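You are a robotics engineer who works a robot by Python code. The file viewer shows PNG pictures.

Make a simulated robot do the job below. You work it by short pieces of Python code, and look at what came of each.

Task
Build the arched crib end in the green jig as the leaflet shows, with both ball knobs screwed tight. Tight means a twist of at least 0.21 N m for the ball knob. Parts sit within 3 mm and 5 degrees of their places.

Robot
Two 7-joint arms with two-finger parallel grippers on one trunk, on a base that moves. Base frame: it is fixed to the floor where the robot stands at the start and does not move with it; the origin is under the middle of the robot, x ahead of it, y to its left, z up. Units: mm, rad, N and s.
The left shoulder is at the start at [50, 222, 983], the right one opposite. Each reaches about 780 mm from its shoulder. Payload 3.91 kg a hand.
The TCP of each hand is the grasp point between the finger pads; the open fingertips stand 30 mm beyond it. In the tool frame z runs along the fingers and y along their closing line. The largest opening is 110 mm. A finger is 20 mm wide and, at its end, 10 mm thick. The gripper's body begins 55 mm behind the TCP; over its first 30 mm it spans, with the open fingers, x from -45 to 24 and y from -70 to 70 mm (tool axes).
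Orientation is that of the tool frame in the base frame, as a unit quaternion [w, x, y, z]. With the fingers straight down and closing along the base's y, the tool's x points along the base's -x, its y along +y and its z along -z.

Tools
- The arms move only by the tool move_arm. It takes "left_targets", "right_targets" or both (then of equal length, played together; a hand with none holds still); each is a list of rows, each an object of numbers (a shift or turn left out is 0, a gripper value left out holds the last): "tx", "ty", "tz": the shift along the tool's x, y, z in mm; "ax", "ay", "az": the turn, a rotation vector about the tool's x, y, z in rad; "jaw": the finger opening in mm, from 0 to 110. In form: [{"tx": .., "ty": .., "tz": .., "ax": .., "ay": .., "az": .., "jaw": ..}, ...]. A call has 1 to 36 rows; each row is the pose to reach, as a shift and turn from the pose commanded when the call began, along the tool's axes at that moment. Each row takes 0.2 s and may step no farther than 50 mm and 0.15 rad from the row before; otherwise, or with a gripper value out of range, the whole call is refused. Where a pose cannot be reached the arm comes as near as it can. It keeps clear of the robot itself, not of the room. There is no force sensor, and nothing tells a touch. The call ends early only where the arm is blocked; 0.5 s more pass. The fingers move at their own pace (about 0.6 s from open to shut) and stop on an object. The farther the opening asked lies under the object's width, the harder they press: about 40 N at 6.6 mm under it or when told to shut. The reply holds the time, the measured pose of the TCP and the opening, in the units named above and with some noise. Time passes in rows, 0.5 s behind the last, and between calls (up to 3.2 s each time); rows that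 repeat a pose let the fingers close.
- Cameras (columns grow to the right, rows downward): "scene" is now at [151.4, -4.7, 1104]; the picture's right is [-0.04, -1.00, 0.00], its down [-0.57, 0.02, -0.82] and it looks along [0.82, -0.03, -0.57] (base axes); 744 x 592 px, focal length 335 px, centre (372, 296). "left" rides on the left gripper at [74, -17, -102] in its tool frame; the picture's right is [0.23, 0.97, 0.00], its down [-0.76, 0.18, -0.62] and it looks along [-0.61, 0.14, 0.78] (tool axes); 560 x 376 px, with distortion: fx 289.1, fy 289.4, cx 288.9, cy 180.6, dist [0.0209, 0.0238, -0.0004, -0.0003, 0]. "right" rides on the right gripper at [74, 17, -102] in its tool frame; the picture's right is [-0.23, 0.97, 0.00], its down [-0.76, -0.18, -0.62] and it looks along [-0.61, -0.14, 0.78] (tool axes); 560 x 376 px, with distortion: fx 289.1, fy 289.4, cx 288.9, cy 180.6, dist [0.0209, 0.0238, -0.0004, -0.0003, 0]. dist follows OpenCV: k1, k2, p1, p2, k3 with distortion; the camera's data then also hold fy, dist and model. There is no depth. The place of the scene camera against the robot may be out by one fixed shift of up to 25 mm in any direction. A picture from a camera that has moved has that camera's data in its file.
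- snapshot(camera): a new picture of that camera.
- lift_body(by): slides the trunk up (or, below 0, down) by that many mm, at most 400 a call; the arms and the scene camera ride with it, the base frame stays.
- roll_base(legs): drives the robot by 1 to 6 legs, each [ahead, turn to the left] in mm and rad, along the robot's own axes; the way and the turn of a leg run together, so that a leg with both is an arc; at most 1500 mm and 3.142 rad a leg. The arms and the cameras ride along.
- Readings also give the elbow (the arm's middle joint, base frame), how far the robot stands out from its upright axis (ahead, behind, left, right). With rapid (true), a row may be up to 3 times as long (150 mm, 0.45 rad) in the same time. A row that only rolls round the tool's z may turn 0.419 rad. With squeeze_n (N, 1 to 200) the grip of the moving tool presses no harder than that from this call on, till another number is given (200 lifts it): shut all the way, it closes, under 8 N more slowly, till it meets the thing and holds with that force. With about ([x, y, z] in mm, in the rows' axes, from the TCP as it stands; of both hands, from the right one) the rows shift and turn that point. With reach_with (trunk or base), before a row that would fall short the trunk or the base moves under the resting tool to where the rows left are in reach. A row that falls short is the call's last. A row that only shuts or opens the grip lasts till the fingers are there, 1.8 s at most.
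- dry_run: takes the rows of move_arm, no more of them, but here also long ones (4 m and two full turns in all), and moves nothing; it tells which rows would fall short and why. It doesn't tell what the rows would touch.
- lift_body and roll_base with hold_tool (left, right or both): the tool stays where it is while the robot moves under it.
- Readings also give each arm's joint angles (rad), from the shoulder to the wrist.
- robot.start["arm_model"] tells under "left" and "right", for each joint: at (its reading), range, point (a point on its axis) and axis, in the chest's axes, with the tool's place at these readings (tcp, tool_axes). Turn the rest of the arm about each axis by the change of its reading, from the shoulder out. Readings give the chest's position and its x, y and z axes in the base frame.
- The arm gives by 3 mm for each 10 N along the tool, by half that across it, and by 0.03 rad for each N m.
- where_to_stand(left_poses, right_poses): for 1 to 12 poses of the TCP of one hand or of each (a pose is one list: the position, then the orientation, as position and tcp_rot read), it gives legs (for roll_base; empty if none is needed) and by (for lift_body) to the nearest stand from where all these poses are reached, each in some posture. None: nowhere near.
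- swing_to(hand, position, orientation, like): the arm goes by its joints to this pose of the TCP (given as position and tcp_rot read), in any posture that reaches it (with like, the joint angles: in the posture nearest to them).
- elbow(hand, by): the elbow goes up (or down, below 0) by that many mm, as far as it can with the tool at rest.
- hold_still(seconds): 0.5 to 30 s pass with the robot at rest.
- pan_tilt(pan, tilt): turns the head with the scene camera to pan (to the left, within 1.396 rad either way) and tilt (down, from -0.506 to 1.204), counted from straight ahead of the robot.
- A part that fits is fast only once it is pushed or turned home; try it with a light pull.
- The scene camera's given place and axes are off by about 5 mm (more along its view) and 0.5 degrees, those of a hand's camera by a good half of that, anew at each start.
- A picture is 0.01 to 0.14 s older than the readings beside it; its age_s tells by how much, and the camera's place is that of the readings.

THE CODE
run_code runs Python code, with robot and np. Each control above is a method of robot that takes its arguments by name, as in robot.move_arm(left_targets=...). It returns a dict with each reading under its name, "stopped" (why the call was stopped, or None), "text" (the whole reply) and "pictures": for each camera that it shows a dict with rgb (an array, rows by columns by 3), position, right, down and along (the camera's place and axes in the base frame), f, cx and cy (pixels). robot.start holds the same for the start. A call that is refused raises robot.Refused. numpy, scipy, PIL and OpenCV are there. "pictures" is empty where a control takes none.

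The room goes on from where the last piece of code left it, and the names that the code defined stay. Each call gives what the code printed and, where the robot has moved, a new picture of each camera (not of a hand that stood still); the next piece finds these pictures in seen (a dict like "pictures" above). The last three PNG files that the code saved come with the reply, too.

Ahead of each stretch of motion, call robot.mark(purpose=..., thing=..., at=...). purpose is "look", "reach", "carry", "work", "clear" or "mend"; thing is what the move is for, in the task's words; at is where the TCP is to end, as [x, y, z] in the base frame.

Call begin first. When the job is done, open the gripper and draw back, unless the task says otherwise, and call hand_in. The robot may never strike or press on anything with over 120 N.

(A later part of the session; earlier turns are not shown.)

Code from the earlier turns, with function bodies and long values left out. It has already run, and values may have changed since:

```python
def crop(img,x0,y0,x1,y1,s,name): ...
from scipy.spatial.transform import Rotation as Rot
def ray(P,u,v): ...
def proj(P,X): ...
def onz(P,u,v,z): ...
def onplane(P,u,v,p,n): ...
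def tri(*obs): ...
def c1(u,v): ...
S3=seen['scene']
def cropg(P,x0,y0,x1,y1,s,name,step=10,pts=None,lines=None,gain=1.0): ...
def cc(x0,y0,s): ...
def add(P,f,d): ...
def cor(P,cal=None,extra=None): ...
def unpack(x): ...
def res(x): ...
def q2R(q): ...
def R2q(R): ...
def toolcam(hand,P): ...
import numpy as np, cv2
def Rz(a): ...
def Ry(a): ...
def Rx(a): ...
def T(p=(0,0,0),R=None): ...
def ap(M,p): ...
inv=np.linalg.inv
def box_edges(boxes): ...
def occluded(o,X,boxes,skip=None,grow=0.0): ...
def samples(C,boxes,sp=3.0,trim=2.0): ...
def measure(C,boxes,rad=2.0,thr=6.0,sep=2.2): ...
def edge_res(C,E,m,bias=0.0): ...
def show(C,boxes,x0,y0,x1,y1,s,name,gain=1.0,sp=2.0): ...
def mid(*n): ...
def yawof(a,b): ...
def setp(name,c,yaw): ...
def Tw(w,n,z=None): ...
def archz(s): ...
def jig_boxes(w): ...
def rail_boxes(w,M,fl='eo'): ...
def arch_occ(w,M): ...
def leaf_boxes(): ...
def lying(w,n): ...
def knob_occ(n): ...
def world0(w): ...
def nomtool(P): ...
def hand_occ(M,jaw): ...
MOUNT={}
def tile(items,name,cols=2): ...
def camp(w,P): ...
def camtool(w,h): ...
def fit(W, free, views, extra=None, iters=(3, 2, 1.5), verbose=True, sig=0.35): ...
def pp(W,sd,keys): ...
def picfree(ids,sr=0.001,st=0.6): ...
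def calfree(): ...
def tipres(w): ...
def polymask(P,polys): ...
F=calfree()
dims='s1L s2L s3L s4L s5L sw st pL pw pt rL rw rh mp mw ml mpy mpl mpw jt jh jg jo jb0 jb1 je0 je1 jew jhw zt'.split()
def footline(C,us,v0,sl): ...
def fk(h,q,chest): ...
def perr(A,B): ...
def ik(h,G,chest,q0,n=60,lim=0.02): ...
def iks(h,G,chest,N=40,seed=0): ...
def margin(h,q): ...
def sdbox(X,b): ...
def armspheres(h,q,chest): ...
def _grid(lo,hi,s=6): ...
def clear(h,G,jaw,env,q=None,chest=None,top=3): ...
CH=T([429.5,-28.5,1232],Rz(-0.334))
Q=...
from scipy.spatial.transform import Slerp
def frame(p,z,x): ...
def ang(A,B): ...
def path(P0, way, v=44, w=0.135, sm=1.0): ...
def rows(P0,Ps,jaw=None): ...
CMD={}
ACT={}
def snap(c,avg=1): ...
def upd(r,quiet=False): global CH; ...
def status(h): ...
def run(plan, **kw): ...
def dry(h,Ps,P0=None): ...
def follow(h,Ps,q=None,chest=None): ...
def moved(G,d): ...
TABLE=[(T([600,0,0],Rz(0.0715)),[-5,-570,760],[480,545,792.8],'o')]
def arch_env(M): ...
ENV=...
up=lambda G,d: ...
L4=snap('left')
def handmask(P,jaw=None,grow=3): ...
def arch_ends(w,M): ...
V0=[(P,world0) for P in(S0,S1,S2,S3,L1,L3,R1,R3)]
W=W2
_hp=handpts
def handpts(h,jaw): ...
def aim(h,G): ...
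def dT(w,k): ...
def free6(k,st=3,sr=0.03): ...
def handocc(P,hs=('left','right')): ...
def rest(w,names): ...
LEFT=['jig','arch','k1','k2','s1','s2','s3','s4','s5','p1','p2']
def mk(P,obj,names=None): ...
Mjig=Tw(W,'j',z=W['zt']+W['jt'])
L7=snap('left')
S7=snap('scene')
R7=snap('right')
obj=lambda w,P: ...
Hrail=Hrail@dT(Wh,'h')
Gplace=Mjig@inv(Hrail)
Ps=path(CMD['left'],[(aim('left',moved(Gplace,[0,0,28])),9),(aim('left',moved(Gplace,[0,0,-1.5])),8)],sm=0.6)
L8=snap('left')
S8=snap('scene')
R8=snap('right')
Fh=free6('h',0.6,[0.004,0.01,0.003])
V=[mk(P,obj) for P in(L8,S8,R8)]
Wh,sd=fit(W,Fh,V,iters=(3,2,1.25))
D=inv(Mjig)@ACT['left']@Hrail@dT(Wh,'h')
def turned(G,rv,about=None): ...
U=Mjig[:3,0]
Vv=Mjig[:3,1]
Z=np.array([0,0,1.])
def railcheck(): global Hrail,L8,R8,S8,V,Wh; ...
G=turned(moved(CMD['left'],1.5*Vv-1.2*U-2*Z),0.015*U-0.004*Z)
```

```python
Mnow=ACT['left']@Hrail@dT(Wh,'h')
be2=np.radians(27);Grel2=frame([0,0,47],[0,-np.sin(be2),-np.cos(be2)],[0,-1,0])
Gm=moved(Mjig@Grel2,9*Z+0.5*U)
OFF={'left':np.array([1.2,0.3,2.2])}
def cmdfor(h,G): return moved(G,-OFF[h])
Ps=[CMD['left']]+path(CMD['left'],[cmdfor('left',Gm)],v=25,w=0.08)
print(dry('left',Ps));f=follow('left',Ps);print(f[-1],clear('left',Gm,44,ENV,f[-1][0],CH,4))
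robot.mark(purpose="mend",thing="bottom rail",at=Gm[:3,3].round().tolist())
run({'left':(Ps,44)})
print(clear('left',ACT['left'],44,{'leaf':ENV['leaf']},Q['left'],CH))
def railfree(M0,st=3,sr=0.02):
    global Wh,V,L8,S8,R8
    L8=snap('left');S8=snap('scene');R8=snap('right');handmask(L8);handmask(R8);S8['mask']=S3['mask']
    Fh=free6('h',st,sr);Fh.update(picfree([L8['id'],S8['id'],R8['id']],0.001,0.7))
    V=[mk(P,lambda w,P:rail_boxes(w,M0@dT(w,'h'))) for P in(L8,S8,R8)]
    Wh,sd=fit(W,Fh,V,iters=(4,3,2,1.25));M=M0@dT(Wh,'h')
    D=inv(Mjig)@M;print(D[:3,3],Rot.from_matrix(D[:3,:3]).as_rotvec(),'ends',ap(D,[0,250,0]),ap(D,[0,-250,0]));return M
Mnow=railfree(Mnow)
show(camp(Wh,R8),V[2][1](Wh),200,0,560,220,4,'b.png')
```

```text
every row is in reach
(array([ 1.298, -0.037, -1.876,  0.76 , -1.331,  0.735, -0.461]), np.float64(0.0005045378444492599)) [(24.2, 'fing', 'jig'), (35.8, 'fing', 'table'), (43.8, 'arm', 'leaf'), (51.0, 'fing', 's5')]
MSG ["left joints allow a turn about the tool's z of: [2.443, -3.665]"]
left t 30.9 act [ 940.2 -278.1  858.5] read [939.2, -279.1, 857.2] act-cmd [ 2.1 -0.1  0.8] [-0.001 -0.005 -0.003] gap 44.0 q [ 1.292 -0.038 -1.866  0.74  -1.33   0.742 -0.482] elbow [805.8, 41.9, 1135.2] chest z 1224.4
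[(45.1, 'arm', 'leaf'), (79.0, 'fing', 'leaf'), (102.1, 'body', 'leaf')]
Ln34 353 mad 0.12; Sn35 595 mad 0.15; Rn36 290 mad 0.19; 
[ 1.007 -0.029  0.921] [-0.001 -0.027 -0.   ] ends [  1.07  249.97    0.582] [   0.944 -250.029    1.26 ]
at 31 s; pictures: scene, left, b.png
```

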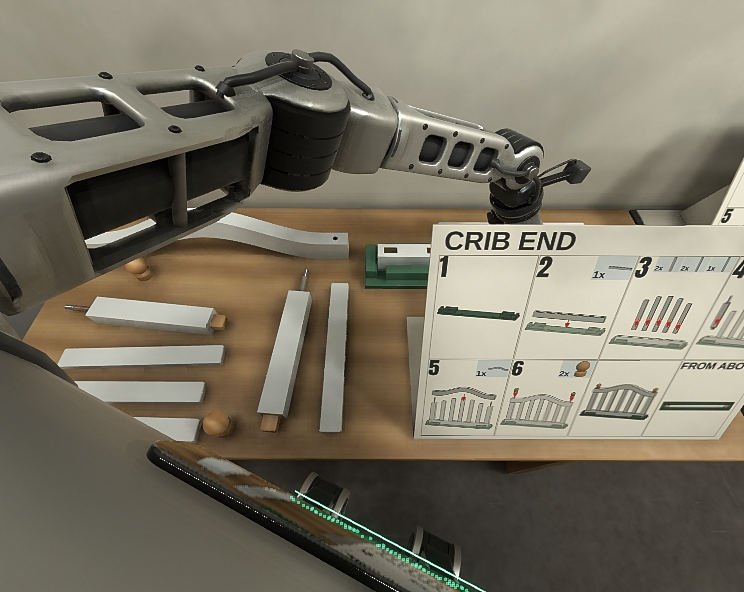

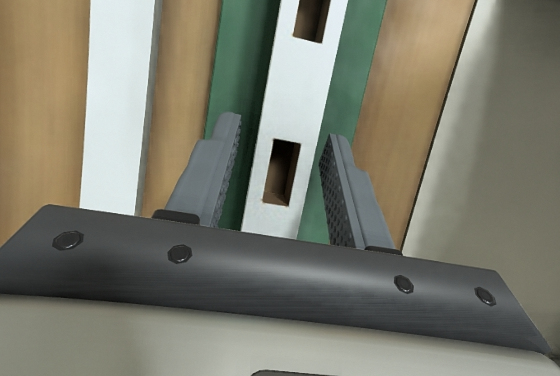

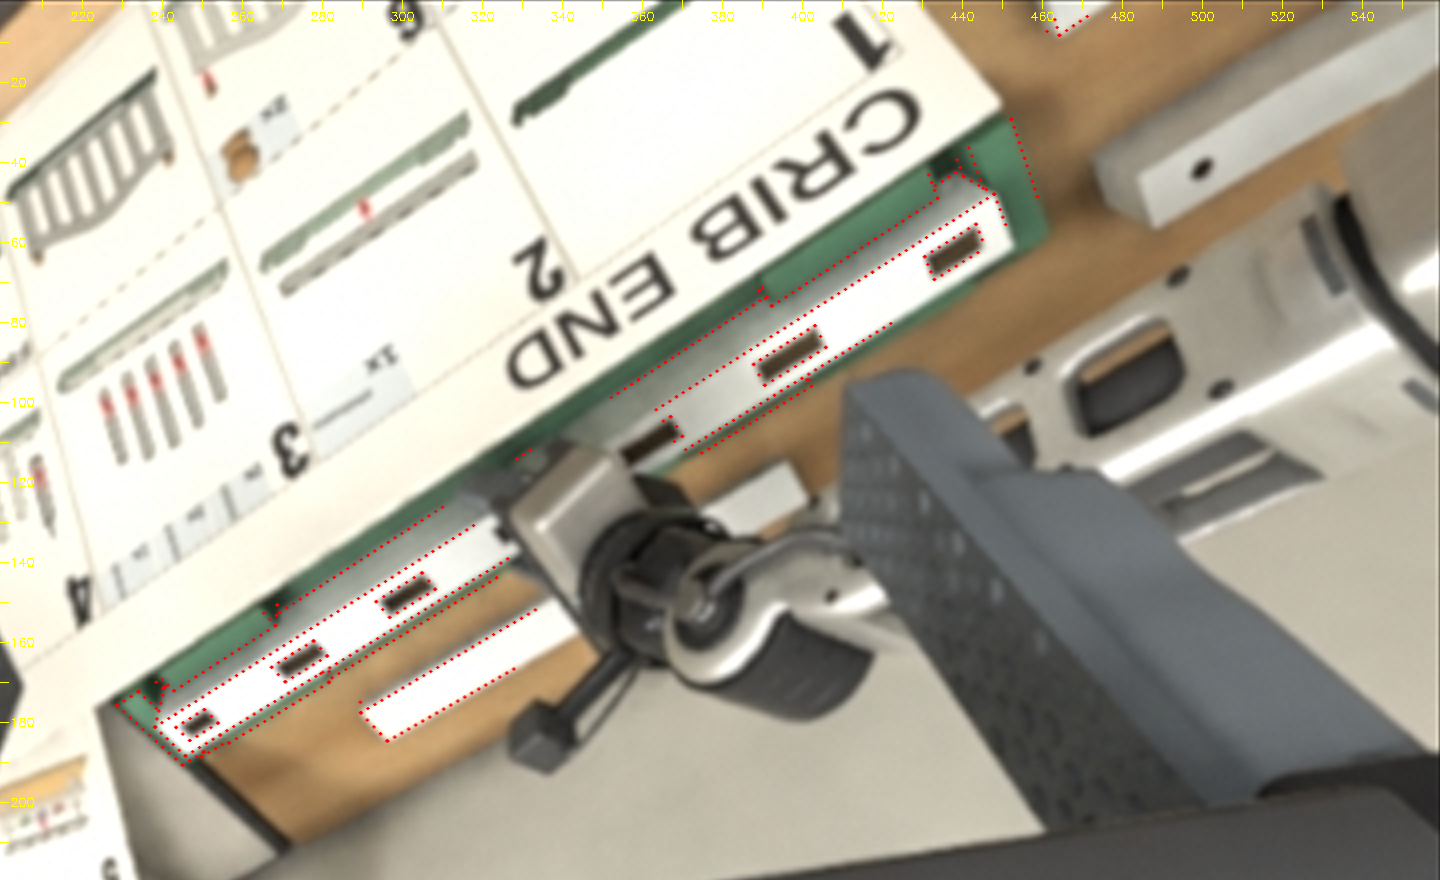

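```python
Mrail=moved(Mjig,0.9*Z)
ENV['rail']=rail_boxes(W,Mrail)[:1]
ENV['leaf']=leaf_boxes()
_hp2=handpts
def handpts(h,jaw):
    s=1 if h=='left' else -1;D=_hp(h,jaw)
    D['body']=np.vstack([_grid([-25,-55,-100],[24,55,-55],8),_grid([-45,-40,-135],[-25,40,-55],8)])
    c=_grid([-13,-16,-36],[13,16,2],6);D['cam']=ap(MOUNT[h],c[:,[1,0,2]]);return D
def slat_T(n,top):
    # frame at the slat's lower end: z up along it, y across its width, x pointing down into the table
    M=Tw(W,n);L=W[n+'L'] if n[0]=='s' else W['pL'];t=12 if n[0]=='s' else 28
    return frame(ap(M,[0,-top*L/2,t/2]),top*M[:3,1],[0,0,-1])
def grip(ell,th,tipx):
    # tool in the part's frame; the lowest fingertip corner lies tipx beyond the part's mid-plane, ell above its lower end
    th=np.radians(th);z=np.array([np.cos(th),0,-np.sin(th)]);x=np.array([np.sin(th),0,np.cos(th)])
    return frame(np.array([tipx,0,ell])-30*z-9.6*x,z,x)
def seat(y,depth=22): return Mrail@T([0,y,42-depth])
def pathclear(h,Ps,jaw,env,held=None,skip=(),q=None):
    f=follow(h,Ps,q);out=[];env={k:v for k,v in env.items() if k not in skip}
    for i,(P,(q,e)) in enumerate(zip(Ps,f)):
        c=clear(h,P,jaw[i] if isinstance(jaw,list) else jaw,env,q,CH,2)
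        if held is not None:
            X=ap(P,held);c+=[(round(float(min(sdbox(X,b).min() for b in bs)),1),'held',n) for n,bs in env.items()]
        out+=[a+(i,) for a in c]
    best={}
    for o in sorted(out): best.setdefault(o[1:3],o)
    print(' n',len(Ps),'ikerr',round(max(e for q,e in f),1),'margin',round(min(margin(h,q) for q,e in f),2),'q',f[-1][0],'\n',sorted(best.values())[:6])
    return f[-1][0]
Gs=grip(252,40,4.3);Gp=slat_T('s5',1)@Gs;print(Gp)
Gpre=moved(Gp,[-6,0,60])
A=ACT['left'];w1=frame([930,-235,955],[0,-.35,-1],[0.3,-1,0]);w2=frame([925,-190,965],[0,-.45,-1],[1,0,0]);w3=frame([965,-170,935],[0,-.65,-1],[0.45,1,0])
Ps=path(A,[moved(A,[0,8,40]),w1,w2,w3,Gpre])
q=pathclear('left',Ps,44,ENV);print(dry('left',Ps,A))
q=pathclear('left',path(Gpre,[Gp],v=20),44,ENV,q=q)
Gq=seat(0)@Gs;SP=ap(inv(Gs),_grid([-6,-15,0],[6,15,292],10))
P2=path(Gp,[moved(Gp,[-15,0,70]),moved(Gq,[0,0,75]),moved(Gq,[0,0,28])])
q=pathclear('left',P2,30,ENV,SP,skip=('s5','table'),q=q);print(dry('left',Ps[::2]+[Gp]+P2[::2],A))
```

```text
[[  -0.056    0.997    0.047 1023.862]
 [   0.764    0.073   -0.641 -170.337]
 [  -0.643    0.      -0.766  823.828]
 [   0.       0.       0.       1.   ]]
 n 27 ikerr 0.0 margin 0.39 q [ 1.364  0.327 -1.948  0.924 -0.798  0.584  2.121] 
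 [(6.5, 'fing', 'rail', 0), (19.1, 'body', 'wall', 26), (26.2, 'arm', 'wall', 26), (34.1, 'fing', 'jig', 0), (46.7, 'cam', 'wall', 15), (78.4, 'body', 'leaf', 4)]
left hand would fall short: row 27 (row 27: joint 7 at its end (1 is at the shoulder); short by 1.0 mm and 0.82 rad; another posture of the arm reaches the last pose; with reach_with the robot looks for a place from which the rows are in reach)
 n 6 ikerr 0.0 margin 0.56 q [ 1.183  0.196 -1.837  0.6   -0.742  0.656  1.891] 
 [(1.6, 'fing', 'table', 5), (6.8, 'fing', 's5', 4), (14.5, 'body', 'wall', 3), (24.8, 'arm', 'wall', 1)]
 n 21 ikerr 0.0 margin 0.02 q [ 2.132 -0.381 -2.251  1.201 -1.583  1.255  1.939] 
 [(-3.9, 'held', 'rail', 6), (14.6, 'held', 'jig', 6), (15.4, 'body', 'wall', 0), (20.6, 'fing', 'jig', 0), (28.7, 'arm', 'wall', 1), (55.0, 'held', 'wall', 0)]
left hand would fall short: row 14, 15, 16, 17 (row 14: joint 7 at its end (1 is at the shoulder); short by 3.0 mm and 0.785 rad; another posture of the arm reaches the last pose; with reach_with the robot looks for a place from which the rows are in reach)
at 31 s; pictures: scene
```

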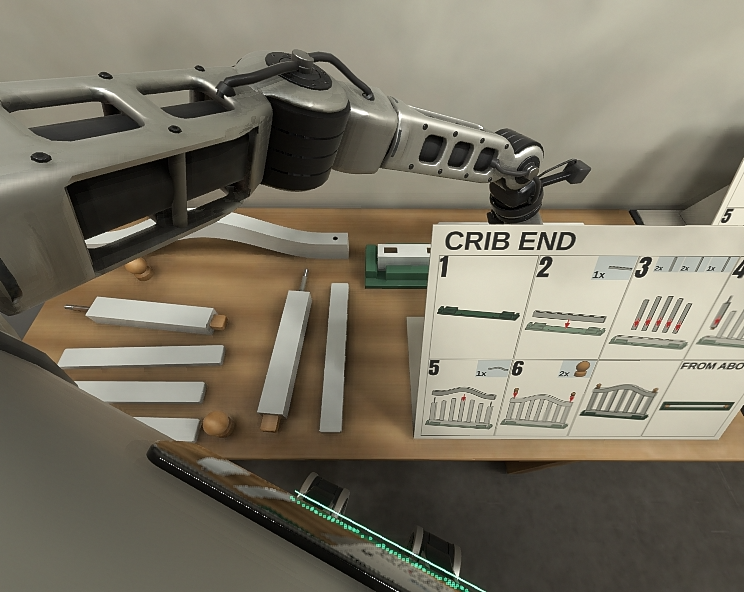

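```python
def rows(P0,Ps,jaw=None):
    R=[];last=np.zeros(3)
    for i,P in enumerate(Ps):
        D=inv(P0)@P;rv=Rot.from_matrix(D[:3,:3]).as_rotvec();a=np.linalg.norm(rv)
        if a>1:
            alt=rv*(1-2*np.pi/a)
            if np.linalg.norm(alt-last)<np.linalg.norm(rv-last): rv=alt
        last=rv
        r=dict(zip(('tx','ty','tz','ax','ay','az'),[round(float(a),5) for a in np.r_[D[:3,3],rv]]))
        j=jaw[i] if isinstance(jaw,(list,np.ndarray)) else jaw
        if j is not None: r['jaw']=float(j)
        R.append(r)
    return R
def lerp(A,B,t): return T(A[:3,3]*(1-t)+B[:3,3]*t,Slerp([0,1],Rot.from_matrix([A[:3,:3],B[:3,:3]]))(t).as_matrix())
def carry(S0,S1,Gs,n=4,bulge=(0,0,0)):
    return [moved(lerp(S0,S1,t),np.array(bulge)*4*t*(1-t))@Gs for t in np.linspace(0,1,n+1)]
print(dry('left',Ps,A))
Sa=slat_T('s5',1)
P2=path(Gp,carry(moved(Sa,[-12,0,85]),seat(0,-32),Gs,bulge=(0,0,20))+[(seat(0,-8)@Gs,15)])
q=follow('left',Ps+[Gp])[-1][0]
q=pathclear('left',P2,30,ENV,SP,skip=('s5','table'),q=q);print(dry('left',Ps[::2]+[Gp]+P2[::2],A))
```

```text
every row is in reach
 n 22 ikerr 0.0 margin 0.02 q [ 2.137 -0.381 -2.251  1.201 -1.578  1.254  1.935] 
 [(-7.1, 'body', 'wall', 6), (8.1, 'held', 'rail', 21), (9.4, 'held', 'wall', 9), (10.7, 'arm', 'wall', 6), (12.6, 'fing', 'wall', 7), (14.5, 'cam', 'wall', 9)]
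every row is in reach
at 31 s; pictures: scene
```

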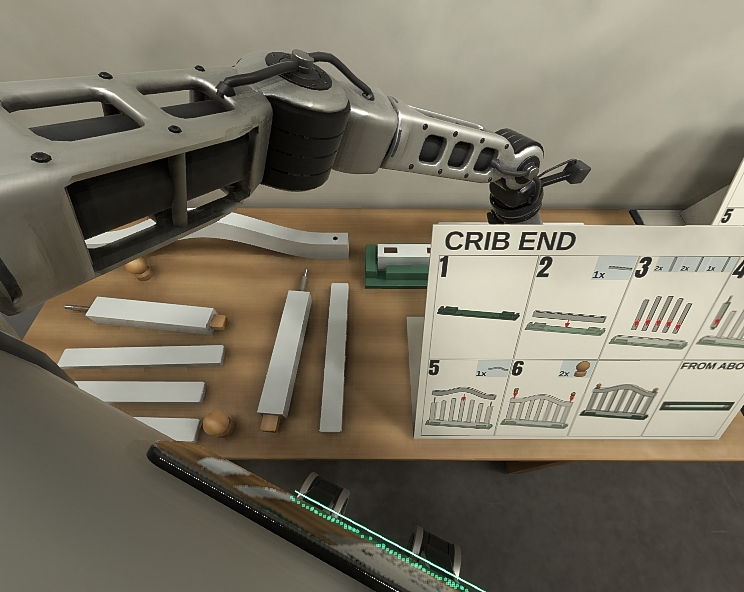

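```python
def go(h,way,jaw,**kw):
    w2=[(aim(h,it),) +() if False else (aim(h,it) if isinstance(it,np.ndarray) else (aim(h,it[0]),)+tuple(it[1:])) for it in way]
    pk={k:kw.pop(k) for k in('v','w','sm') if k in kw}
    return run({h:(path(CMD[h],w2,**pk),jaw)},**kw)
robot.mark(purpose="reach",thing="long slat",at=Gp[:3,3].round().tolist())
go('left',[moved(A,[0,8,40]),w1,w2,w3,moved(Gp,[-5,0,45])],46)
def look(cams,names=None):
    out=[]
    for c in cams:
        P=snap(c)
        if c=='scene': P['mask']=SMASK
        else: handmask(P)
        out.append(P)
    return out
SMASK=S3['mask']
_rest=rest
BUILT=[]
def rest(w,names):
    B=_rest(w,[n for n in names if n!='rail'])
    if 'rail' in names: B+=rail_boxes(w,Mrail@dT(w,'R'),'eon')
    for b in BUILT: B+=b
    return B
LEFT.append('rail')
def locate(n,cams,rad=(3,2,1.25)):
    Ps=look(cams);F={n+'x':(None,2),n+'y':(None,2),n+'a':(None,.01)};F.update(picfree([P['id'] for P in Ps],0.0007,0.4))
    V=[mk(P,lambda w,P:[]) for P in Ps];Wn,sd=fit(W,F,V,iters=rad)
    print('moved by',[round(Wn[k]-W[k],4) for k in list(F)[:3]]);pp(Wn,sd,list(F)[3:10])
    return Wn,V
Wn,V=locate('s5',['left','right'])
show(camp(Wn,V[0][0]),V[0][1](Wn),100,0,500,280,3,'a.png')
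```

```text
MSG ["left joints allow a turn about the tool's z of: [5.236, -1.396]"]
left t 36.7 act [1017.8 -168.8  868.6] read [1018.5, -170.4, 867.4] act-cmd [1.  1.4 0.6] [0.001 0.001 0.002] gap 45.6 q [ 1.328  0.307 -1.946  0.869 -0.761  0.579  2.068] elbow [837.5, 141.2, 1147.8] chest z 1224.3
Ln39 155 mad 0.14; Rn40 378 mad 0.12; 
moved by [0.1034, -1.3499, -0.0007]
Ln39_0=0.0006(0.0006)  Ln39_1=-0.0002(0.0006)  Ln39_2=0.0000(0.0007)  Ln39_3=-0.2(0.2)  Ln39_4=0.1(0.3)  Ln39_5=-0.5(0.2)  b_Ln39=0.4(0.1)
at 37 s; pictures: scene, left, a.png
```

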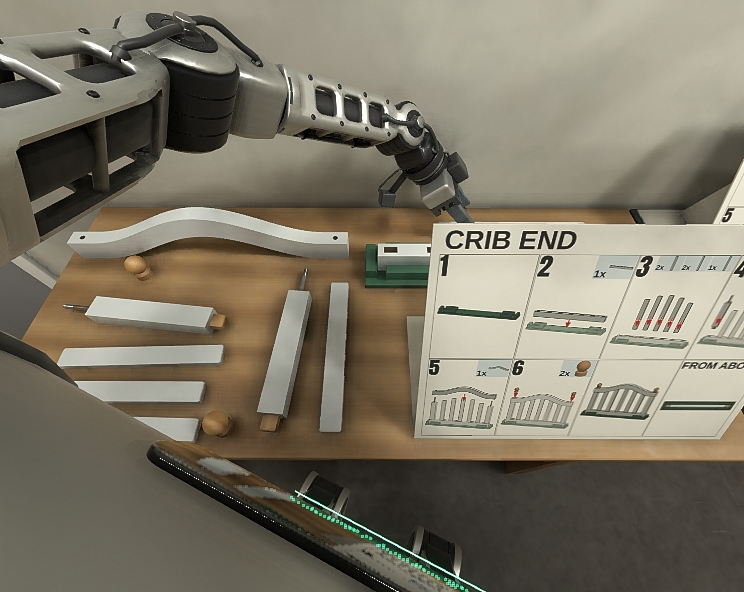

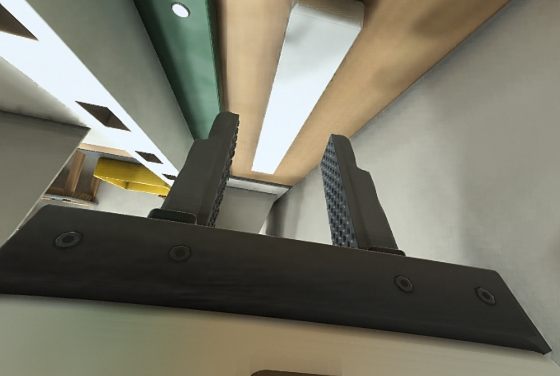

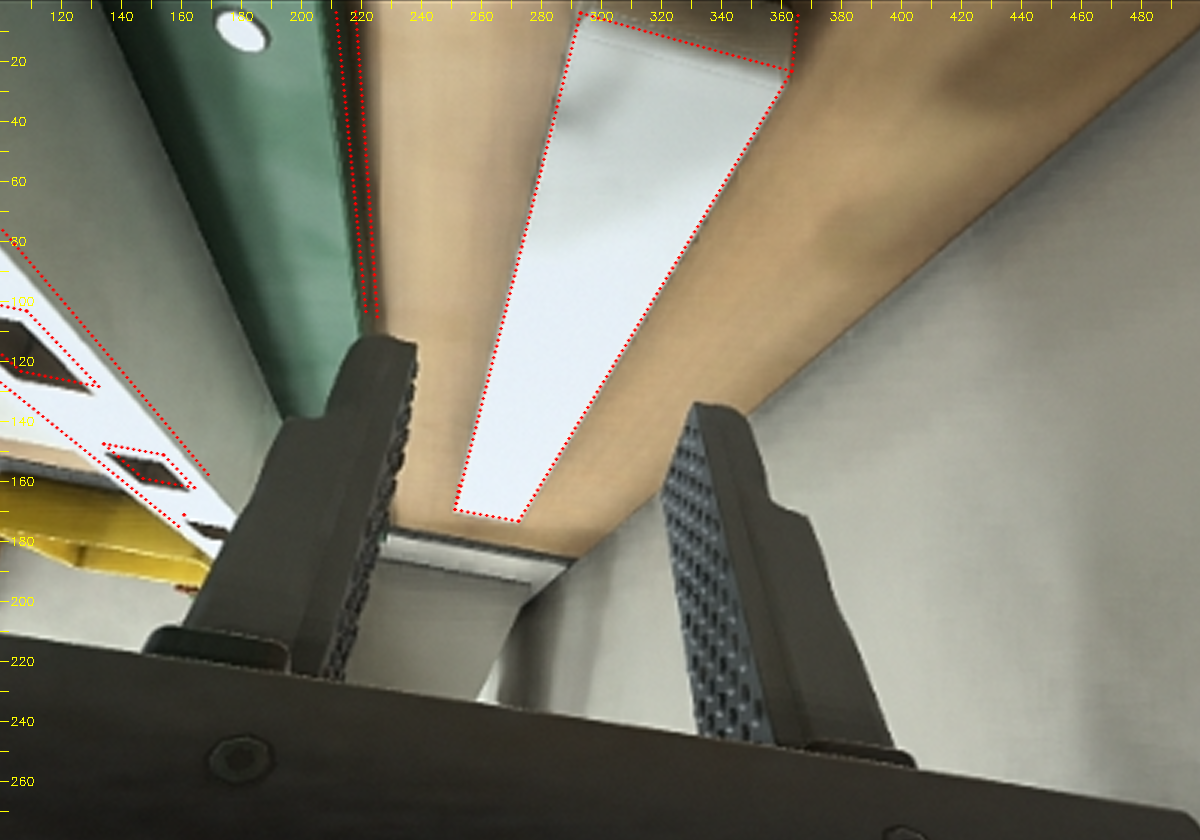

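```python
L9,R9=V[0][0],V[1][0]
GV=V0+[(L4,world0)]+[mk(P,lambda w,P:[]) for P in(L8,S8,R8,L9)]
GF=dict(F);GF.update(picfree([P['id'] for P in(L8,S8,R8,L9)],0.001,0.6))
GF.update({'Rx':(0,1),'Ry':(0,1),'Rz':(0,2),'Rrz':(0,.002)})
W['Rz']=1.0
Wg,sd=fit(W,GF,GV,tipres,iters=(3.5,2.5,1.5,1.25))
pp(Wg,sd,dims);pp(Wg,sd,list(calfree()));pp(Wg,sd,[n+c for n in('j','s5') for c in 'xya']+['Rx','Ry','Rz','Rrz'])
for P in(L4,L8,L9): print(P['id'],np.array([Wg[k] for k in picfree([P['id']])]))
show(camp(Wg,L9),GV[-1][1](Wg),0,0,400,230,4,'a.png')
```

```text
S0 553 mad 0.15; S1 543 mad 0.14; S2 584 mad 0.14; S3 897 mad 0.15; L1 387 mad 0.14; L3 506 mad 0.14; R1 232 mad 0.09; R3 342 mad 0.26; Ln5 331 mad 0.08; Ln34 456 mad 0.13; Sn35 588 mad 0.15; Rn36 238 mad 0.15; Ln39 353 mad 0.15; 
s1L=280.1(0.6)  s2L=280.0(0.6)  s3L=247.7(0.5)  s4L=247.5(0.4)  s5L=292.1(0.8)  sw=29.7(0.1)  st=11.7(0.2)  pL=199.8(0.3)  pw=35.7(0.1)  pt=27.8(0.2)  rL=499.9(0.3)  rw=27.8(0.1)  rh=41.9(0.2)  mp=75.0(0.1)  mw=13.0(0.1)  ml=31.0(0.1)  mpy=228.2(0.3)  mpl=22.7(0.6)  mpw=12.5(0.4)  jt=11.1(0.2)  jh=22.8(0.2)  jg=17.1(0.2)  jo=33.7(0.2)  jb0=154.5(0.6)  jb1=234.5(0.6)  je0=251.9(0.4)  je1=269.9(0.4)  jew=30.0(0.3)  jhw=44.6(0.1)  zt=793.9(0.6)
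scene0=0.0025(0.0008)  scene1=-0.0020(0.0009)  scene2=-0.0070(0.0007)  scene3=2.4(2.8)  scene4=-1.6(1.7)  scene5=0.5(1.7)  left0=0.0031(0.0007)  left1=0.0012(0.0007)  left2=0.0054(0.0007)  left3=2.6(0.2)  left4=-1.4(0.3)  left5=-0.5(0.4)  right0=-0.0017(0.0011)  right1=0.0048(0.0011)  right2=0.0038(0.0008)  right3=-6.5(0.2)  right4=-3.0(0.4)  right5=2.8(0.4)  sh0=-4.1(1.7)  sh1=-6.7(2.9)  sh2=-9.9(1.7)  padw=9.6(0.1)  tipz=29.7(0.4)
jx=938.5(0.3)  jy=-277.3(0.5)  ja=0.0714(0.0008)  s5x=1032.8(0.4)  s5y=-287.6(0.6)  s5a=0.0723(0.0009)  Rx=0.1(0.3)  Ry=-0.0(0.4)  Rz=1.1(0.6)  Rrz=0.0006(0.0008)
Ln5 [ 0.001 -0.    -0.     0.004 -0.979  0.236 -0.04 ]
Ln34 [ 0.     0.001 -0.001 -0.301 -0.18  -0.177  0.003]
Ln39 [ 0.    -0.     0.001  0.308  0.273 -1.241  0.071]
at 37 s; pictures: a.png
```

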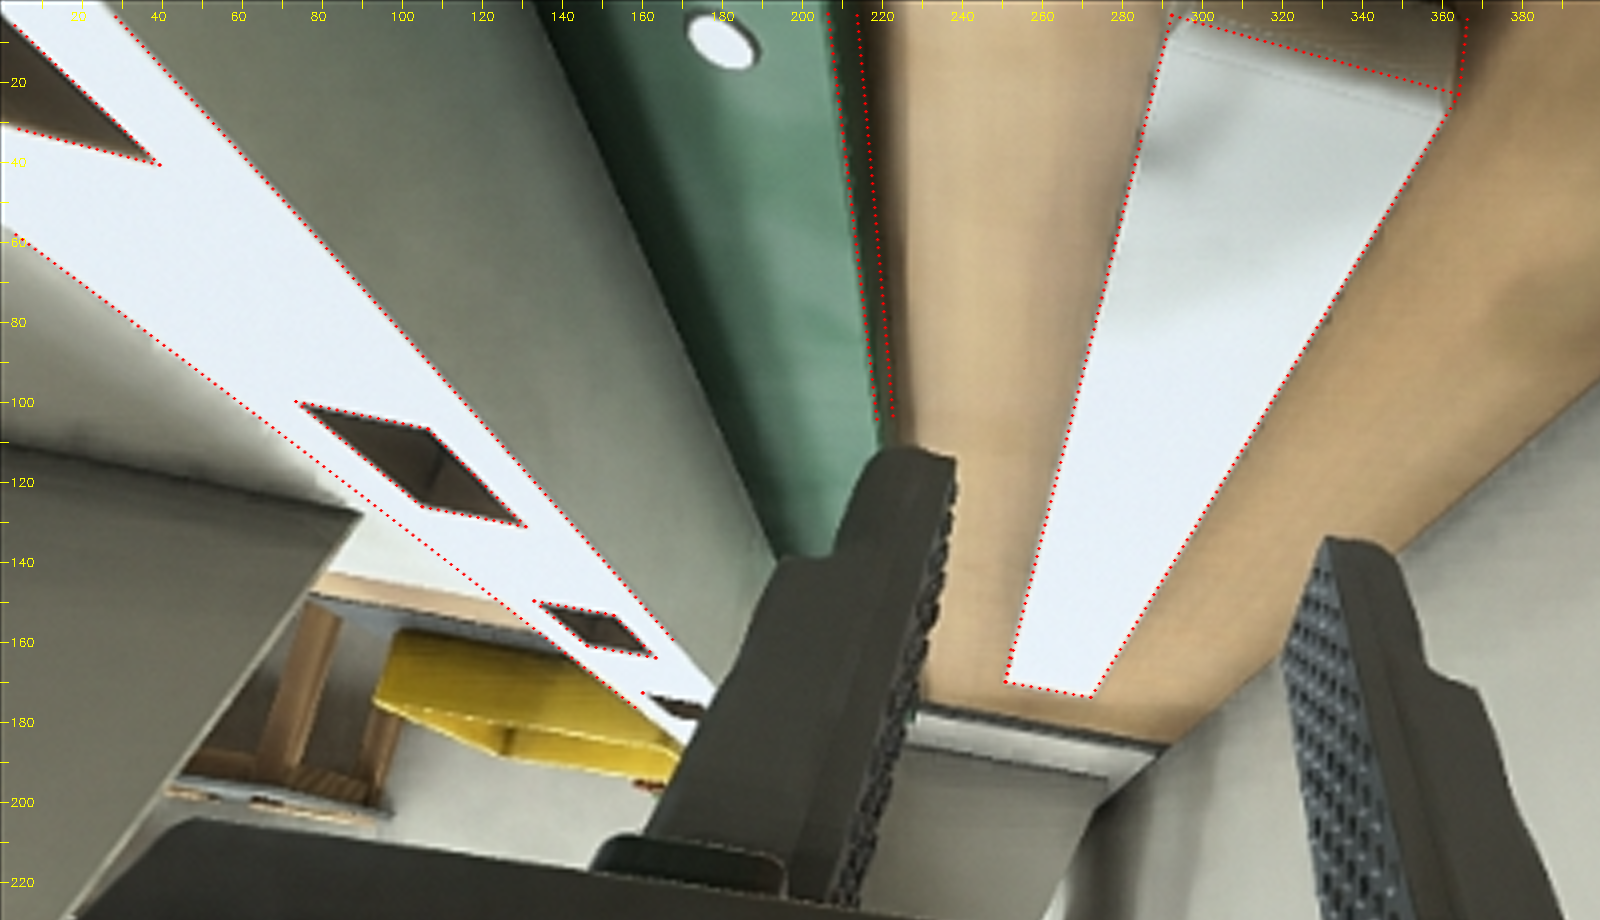

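```python
W=Wg;Mrail=Mrail@dT(W,'R')
for c in('x','y','z','rx','ry','rz'): W['R'+c]=0.
print(Mrail[:3,3]);ENV['rail']=rail_boxes(W,Mrail)[:1];ENV['jig']=jig_boxes(W)
TABLE[0]=(TABLE[0][0],[-5,-570,760],[480,545,W['zt']],'o')
Sa=slat_T('s5',1);Gp=Sa@Gs
Ps=path(CMD['left'],[aim('left',Gp)],v=14,sm=0.7)
if run({'left':(Ps,46)}):
    print(perr(Gp,ACT['left']))
    run({'left':([CMD['left']],0)})
```

```text
[ 938.962 -277.675  805.843]
MSG ["left joints allow a turn about the tool's z of: [4.887, -1.222]"]
left t 38.0 act [1023.1 -170.6  825.1] read [1022.3, -171.7, 824.1] act-cmd [-0.1  0.8  0.9] [-0.     0.    -0.001] gap 45.5 q [ 1.187  0.19  -1.848  0.585 -0.716  0.663  1.873] elbow [818.7, 111.1, 1108.3] chest z 1224.3
[-1.093 -0.555  0.331 -0.449 -0.111 -0.777]
MSG ["left joints allow a turn about the tool's z of: [4.887, -1.222]"]
left t 38.7 act [1024.3 -170.2  825.5] read [1024.1, -170.8, 823.8] act-cmd [1.1 1.2 1.3] [-0.    -0.002  0.002] gap 28.7 q [ 1.185  0.187 -1.845  0.574 -0.712  0.667  1.866] elbow [819.2, 110.8, 1107.5] chest z 1224.3
at 39 s; pictures: scene, left
```

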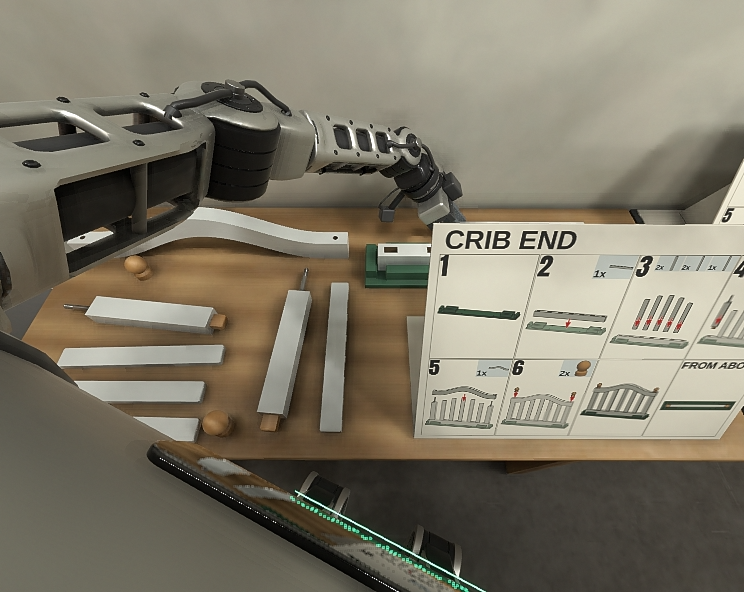

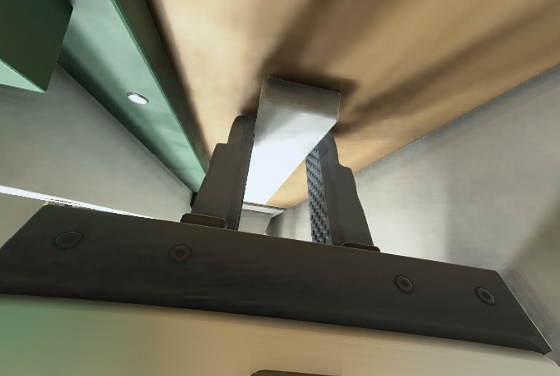

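```python
way=carry(moved(Sa,[-20,0,85]),seat(0,-32),Gs,bulge=(-55,0,20))+[(seat(0,-9)@Gs,14)]
P2=path(ACT['left'],way);pathclear('left',P2,30,ENV,SP,skip=('s5','table'))
Gpark=T([745,-520,1235],Rz(0.25)@ACT['right'][:3,:3])
PR=path(CMD['right'],[Gpark]);pathclear('right',PR,110,ENV);print(dry('right',PR))
PL=path(CMD['left'],[aim('left',w) if isinstance(w,np.ndarray) else (aim('left',w[0]),w[1]) for w in way]);print(dry('left',PL))
```

```text
n 22 ikerr 0.0 margin 0.02 q [ 2.142 -0.381 -2.25   1.199 -1.572  1.255  1.931] 
 [(9.1, 'held', 'rail', 21), (15.3, 'body', 'wall', 0), (21.3, 'fing', 'jig', 0), (29.2, 'arm', 'wall', 1), (31.1, 'held', 'jig', 0), (54.7, 'held', 'wall', 0)]
 n 9 ikerr 0.0 margin 0.02 q [ 2.044  0.978 -1.596  1.384 -1.367  1.98  -2.944] 
 [(154.0, 'fing', 'leaf', 8), (232.5, 'body', 'leaf', 8)]
every row is in reach
every row is in reach
at 39 s; pictures: scene
```

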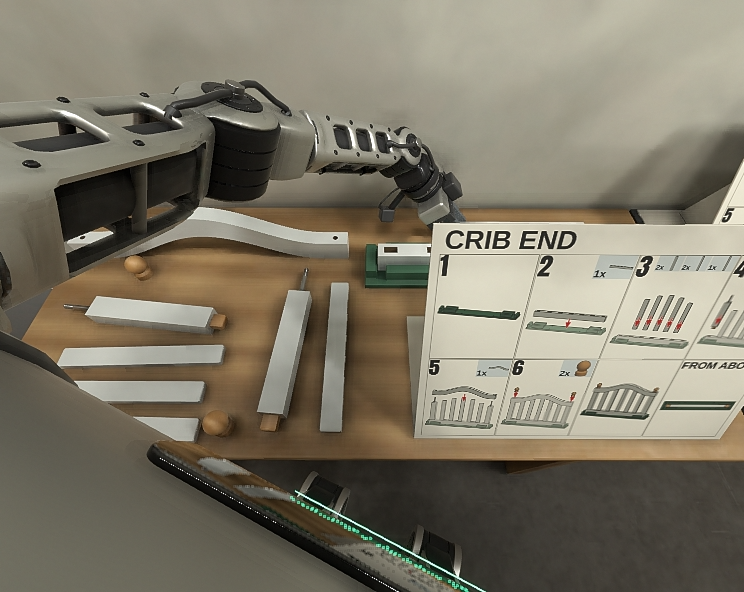

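```python
H=inv(ACT['left'])@Sa;H[1,3]=0   # slat in the tool frame
Gh=inv(H)
way=carry(moved(Sa,[-20,0,85]),seat(0,-34),Gh,bulge=(-55,0,20))+[(seat(0,-12)@Gh,14)]
PL=path(CMD['left'],[aim('left',w) if isinstance(w,np.ndarray) else (aim('left',w[0]),w[1]) for w in way])
Gpark=T([745,-520,1235],ACT['right'][:3,:3]);PR=path(CMD['right'],[Gpark])
robot.mark(purpose="carry",thing="long slat",at=(seat(0)@Gh)[:3,3].round().tolist())
run({'left':(PL,0),'right':(PR,110)})
```

```text
MSG ["left joints allow a turn about the tool's z of: [4.887, -1.396]", "right joints allow a turn about the tool's z of: [5.76, -0.175]"]
left t 43.5 act [ 911.9 -279.3 1123.1] read [911.5, -280.3, 1121.0] act-cmd [-0.5  1.2  0.8] [ 0.002 -0.003 -0.001] gap 28.7 q [ 1.97  -0.279 -2.026  1.201 -1.848  1.443  1.904] elbow [763.8, -11.3, 1330.7] chest z 1227.5
right t 43.5 act [ 745.2 -520.9 1234.3] read [745.5, -520.7, 1235.3] act-cmd [ 0.2 -0.9 -0.7] [-0.002 -0.002  0.001] gap 109.9 q [ 2.162  0.963 -1.789  1.382 -1.288  1.899 -2.712] elbow [472.9, -523.8, 1327.4] chest z 1227.5
at 44 s; pictures: scene, right, left
```

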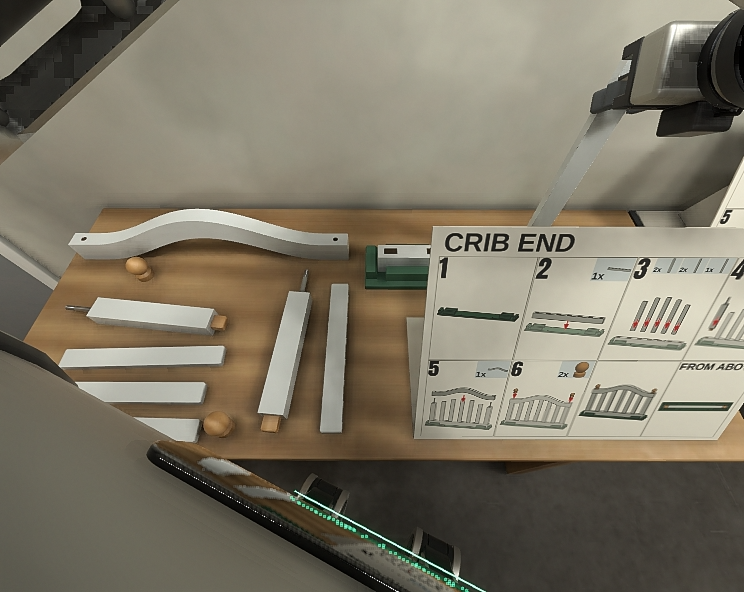

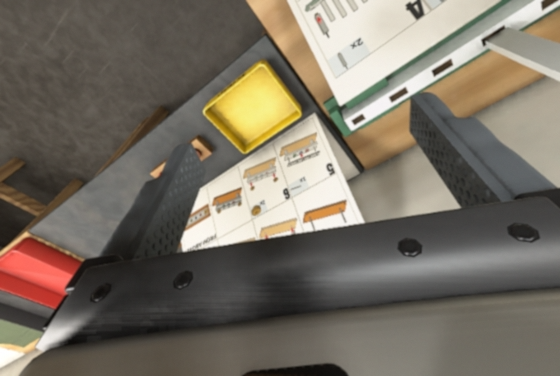

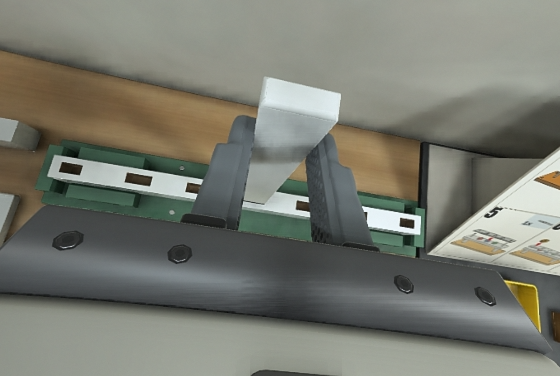

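```python
def slat_boxes(M,L,kind='s'):
    if kind=='s': return [(M,[-6,-15,1.0],[6,15,L-1.0],'eo')]
    return [(M,[-14,-18,0],[14,18,200],'eo'),(M,[-6,-11,-20],[6,11,0],'o'),(M,[-3,-3,200],[3,3,257],'o')]
def held(h,H,L,y,cams=('left','right','scene'),kind='s',st=(0.7,0.5,1.5),sr=(0.005,0.015,0.008),iters=(4,2.5,1.5,1.25),ell=None,depth=0):
    Ps=look(cams);g=T([0,0,(L-35) if ell is None else ell])
    f=lambda w:ACT[h]@H@g@dT(w,'h')@inv(g)
    A=ACT[h].copy();f=lambda w:A@H@g@dT(w,'h')@inv(g)
    F=free6('h',st,sr);F.update(picfree([P['id'] for P in Ps],0.0012,0.8))
    V=[mk(P,lambda w,P:slat_boxes(f(w),L,kind)) for P in Ps]
    Wh,sd=fit(W,F,V,iters=iters);pp(Wh,sd,list(F)[:6]);M=f(Wh);D=inv(seat(y,depth))@M
    print('lower end in mortise frame',D[:3,3].round(2),'tilt',Rot.from_matrix(D[:3,:3]).as_rotvec().round(4))
    return M,Wh,V
def zoom(Wh,V,X,name='a.png',r=45,s=8,ov=True):
    it=[]
    for P,bf in V:
        C=camp(Wh,P);u,v=proj(C,X)[0].round().astype(int);Hh,Ww=P['rgb'].shape[:2]
        if not(-20<u<Ww+20 and -20<v<Hh+20): continue
        it.append(lambda C=C,bf=bf,u=u,v=v:show(C,bf(Wh),u-r,v-int(r*.7),u+r,v+int(r*.7),s,'_t.png'))
        it.append(lambda C=C,bf=bf,u=u,v=v:cropg(C,u-r,v-int(r*.7),u+r,v+int(r*.7),s,'_t.png'))
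    tile(it,name)
LEFT.remove('s5');del ENV['s5']
M,Wh,V=held('left',H,292,0)
zoom(Wh,V[:2],M[:3,3]);show(camp(Wh,V[2][0]),V[2][1](Wh),480,20,700,240,4,'b.png');show(camp(Wh,V[0][0]),V[0][1](Wh),20,60,460,260,3.5,'c.png')
```

```text
Ln47 425 mad 0.20; Rn48 296 mad 0.16; Sn49 707 mad 0.17; 
hx=-0.4(0.3)  hy=-0.9(0.2)  hz=-2.9(0.4)  hrx=-0.0014(0.0012)  hry=0.0001(0.0017)  hrz=0.0001(0.0054)
lower end in mortise frame [-0.97 -0.09  8.72] tilt [ 0.003 -0.004  0.001]
at 44 s; pictures: a.png, b.png, c.png
```

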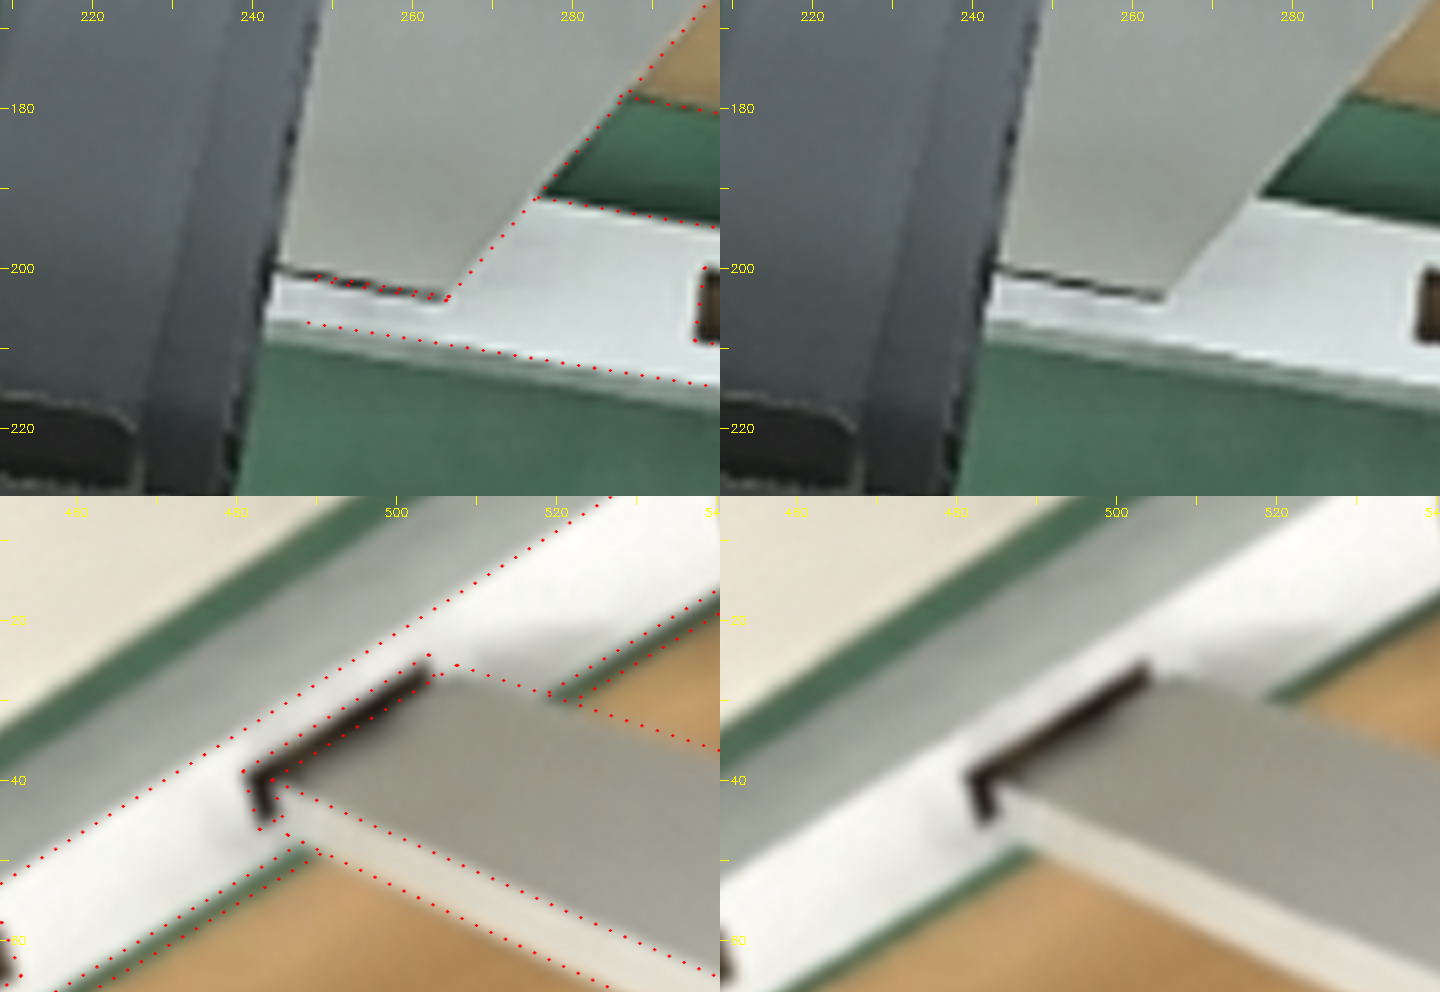

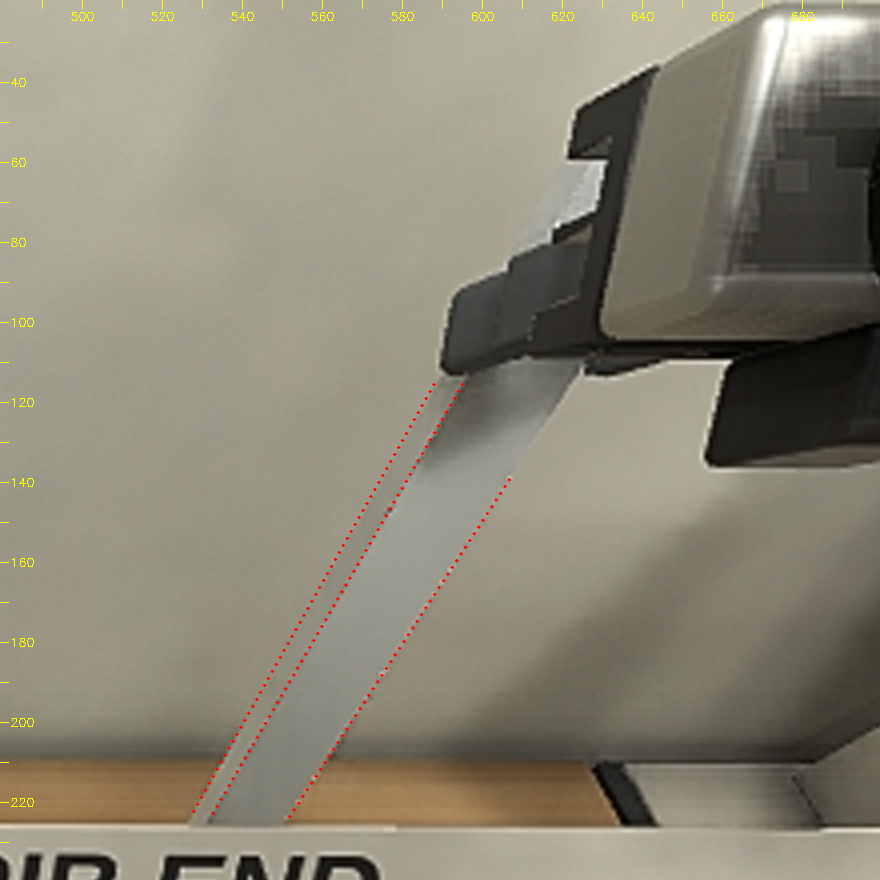

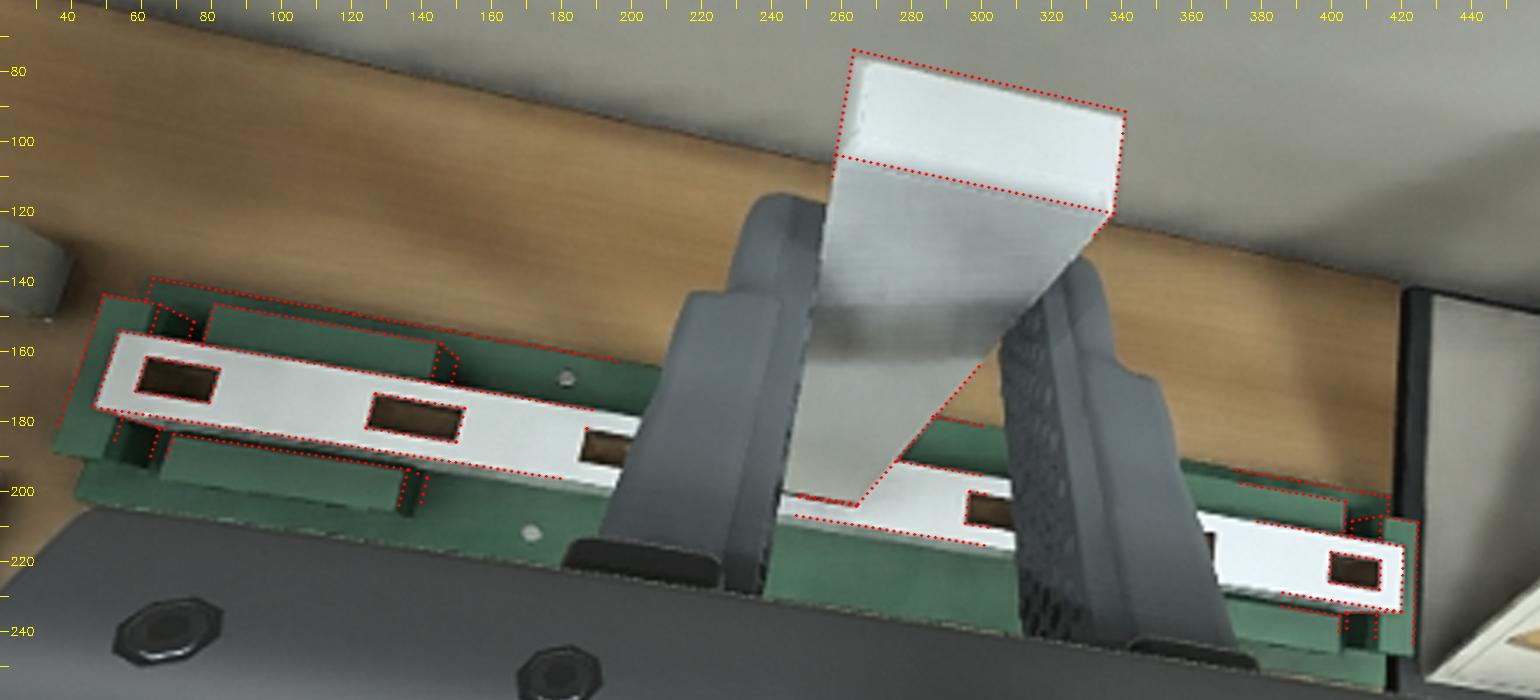

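```python
def slat_boxes(M,L,kind='s'):
    if kind=='s': return [(M,[-6,-15,1.4],[6,15,L-1.4],'eo'),(M,[-4.6,-13.6,L-1],[4.6,13.6,L],'et')]
    return [(M,[-14,-18,0],[14,18,200],'eo'),(M,[-6,-11,-20],[6,11,0],'o'),(M,[-3,-3,200],[3,3,257],'o')]
M,Wh,V=held('left',H,292,0,st=(0.7,0.5,1.0))
H=inv(ACT['left'])@M;Gh=inv(H)
go('left',[(seat(0,-3)@Gh,5),(seat(0,6)@Gh,4)],0,sm=0.4)
M,Wh,V=held('left',H,292,0,st=(0.5,0.5,1.0))
zoom(Wh,V[:2],M[:3,3])
```

```text
Ln50 408 mad 0.23; Rn51 299 mad 0.15; Sn52 708 mad 0.17; 
hx=-0.5(0.3)  hy=-0.9(0.2)  hz=0.2(0.4)  hrx=-0.0011(0.0012)  hry=-0.0000(0.0018)  hrz=0.0016(0.0065)
lower end in mortise frame [-1.02 -0.01 11.75] tilt [ 0.003 -0.004  0.003]
MSG ["left joints allow a turn about the tool's z of: [4.887, -1.047]"]
left t 44.8 act [ 913.6 -277.5 1104.1] read [915.0, -279.3, 1103.2] act-cmd [-0.7  2.  -0.5] [ 0.002 -0.004  0.003] gap 28.7 q [ 1.939 -0.281 -2.049  1.204 -1.869  1.424  1.93 ] elbow [766.6, -17.1, 1322.1] chest z 1227.4
Ln55 465 mad 0.24; Rn56 294 mad 0.16; Sn57 690 mad 0.17; 
hx=0.1(0.2)  hy=-0.5(0.2)  hz=-1.4(0.4)  hrx=-0.0003(0.0013)  hry=-0.0010(0.0020)  hrz=-0.0012(0.0054)
lower end in mortise frame [ 0.26  0.38 -8.67] tilt [-0.    -0.001  0.002]
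at 45 s; pictures: scene, left, a.png
```

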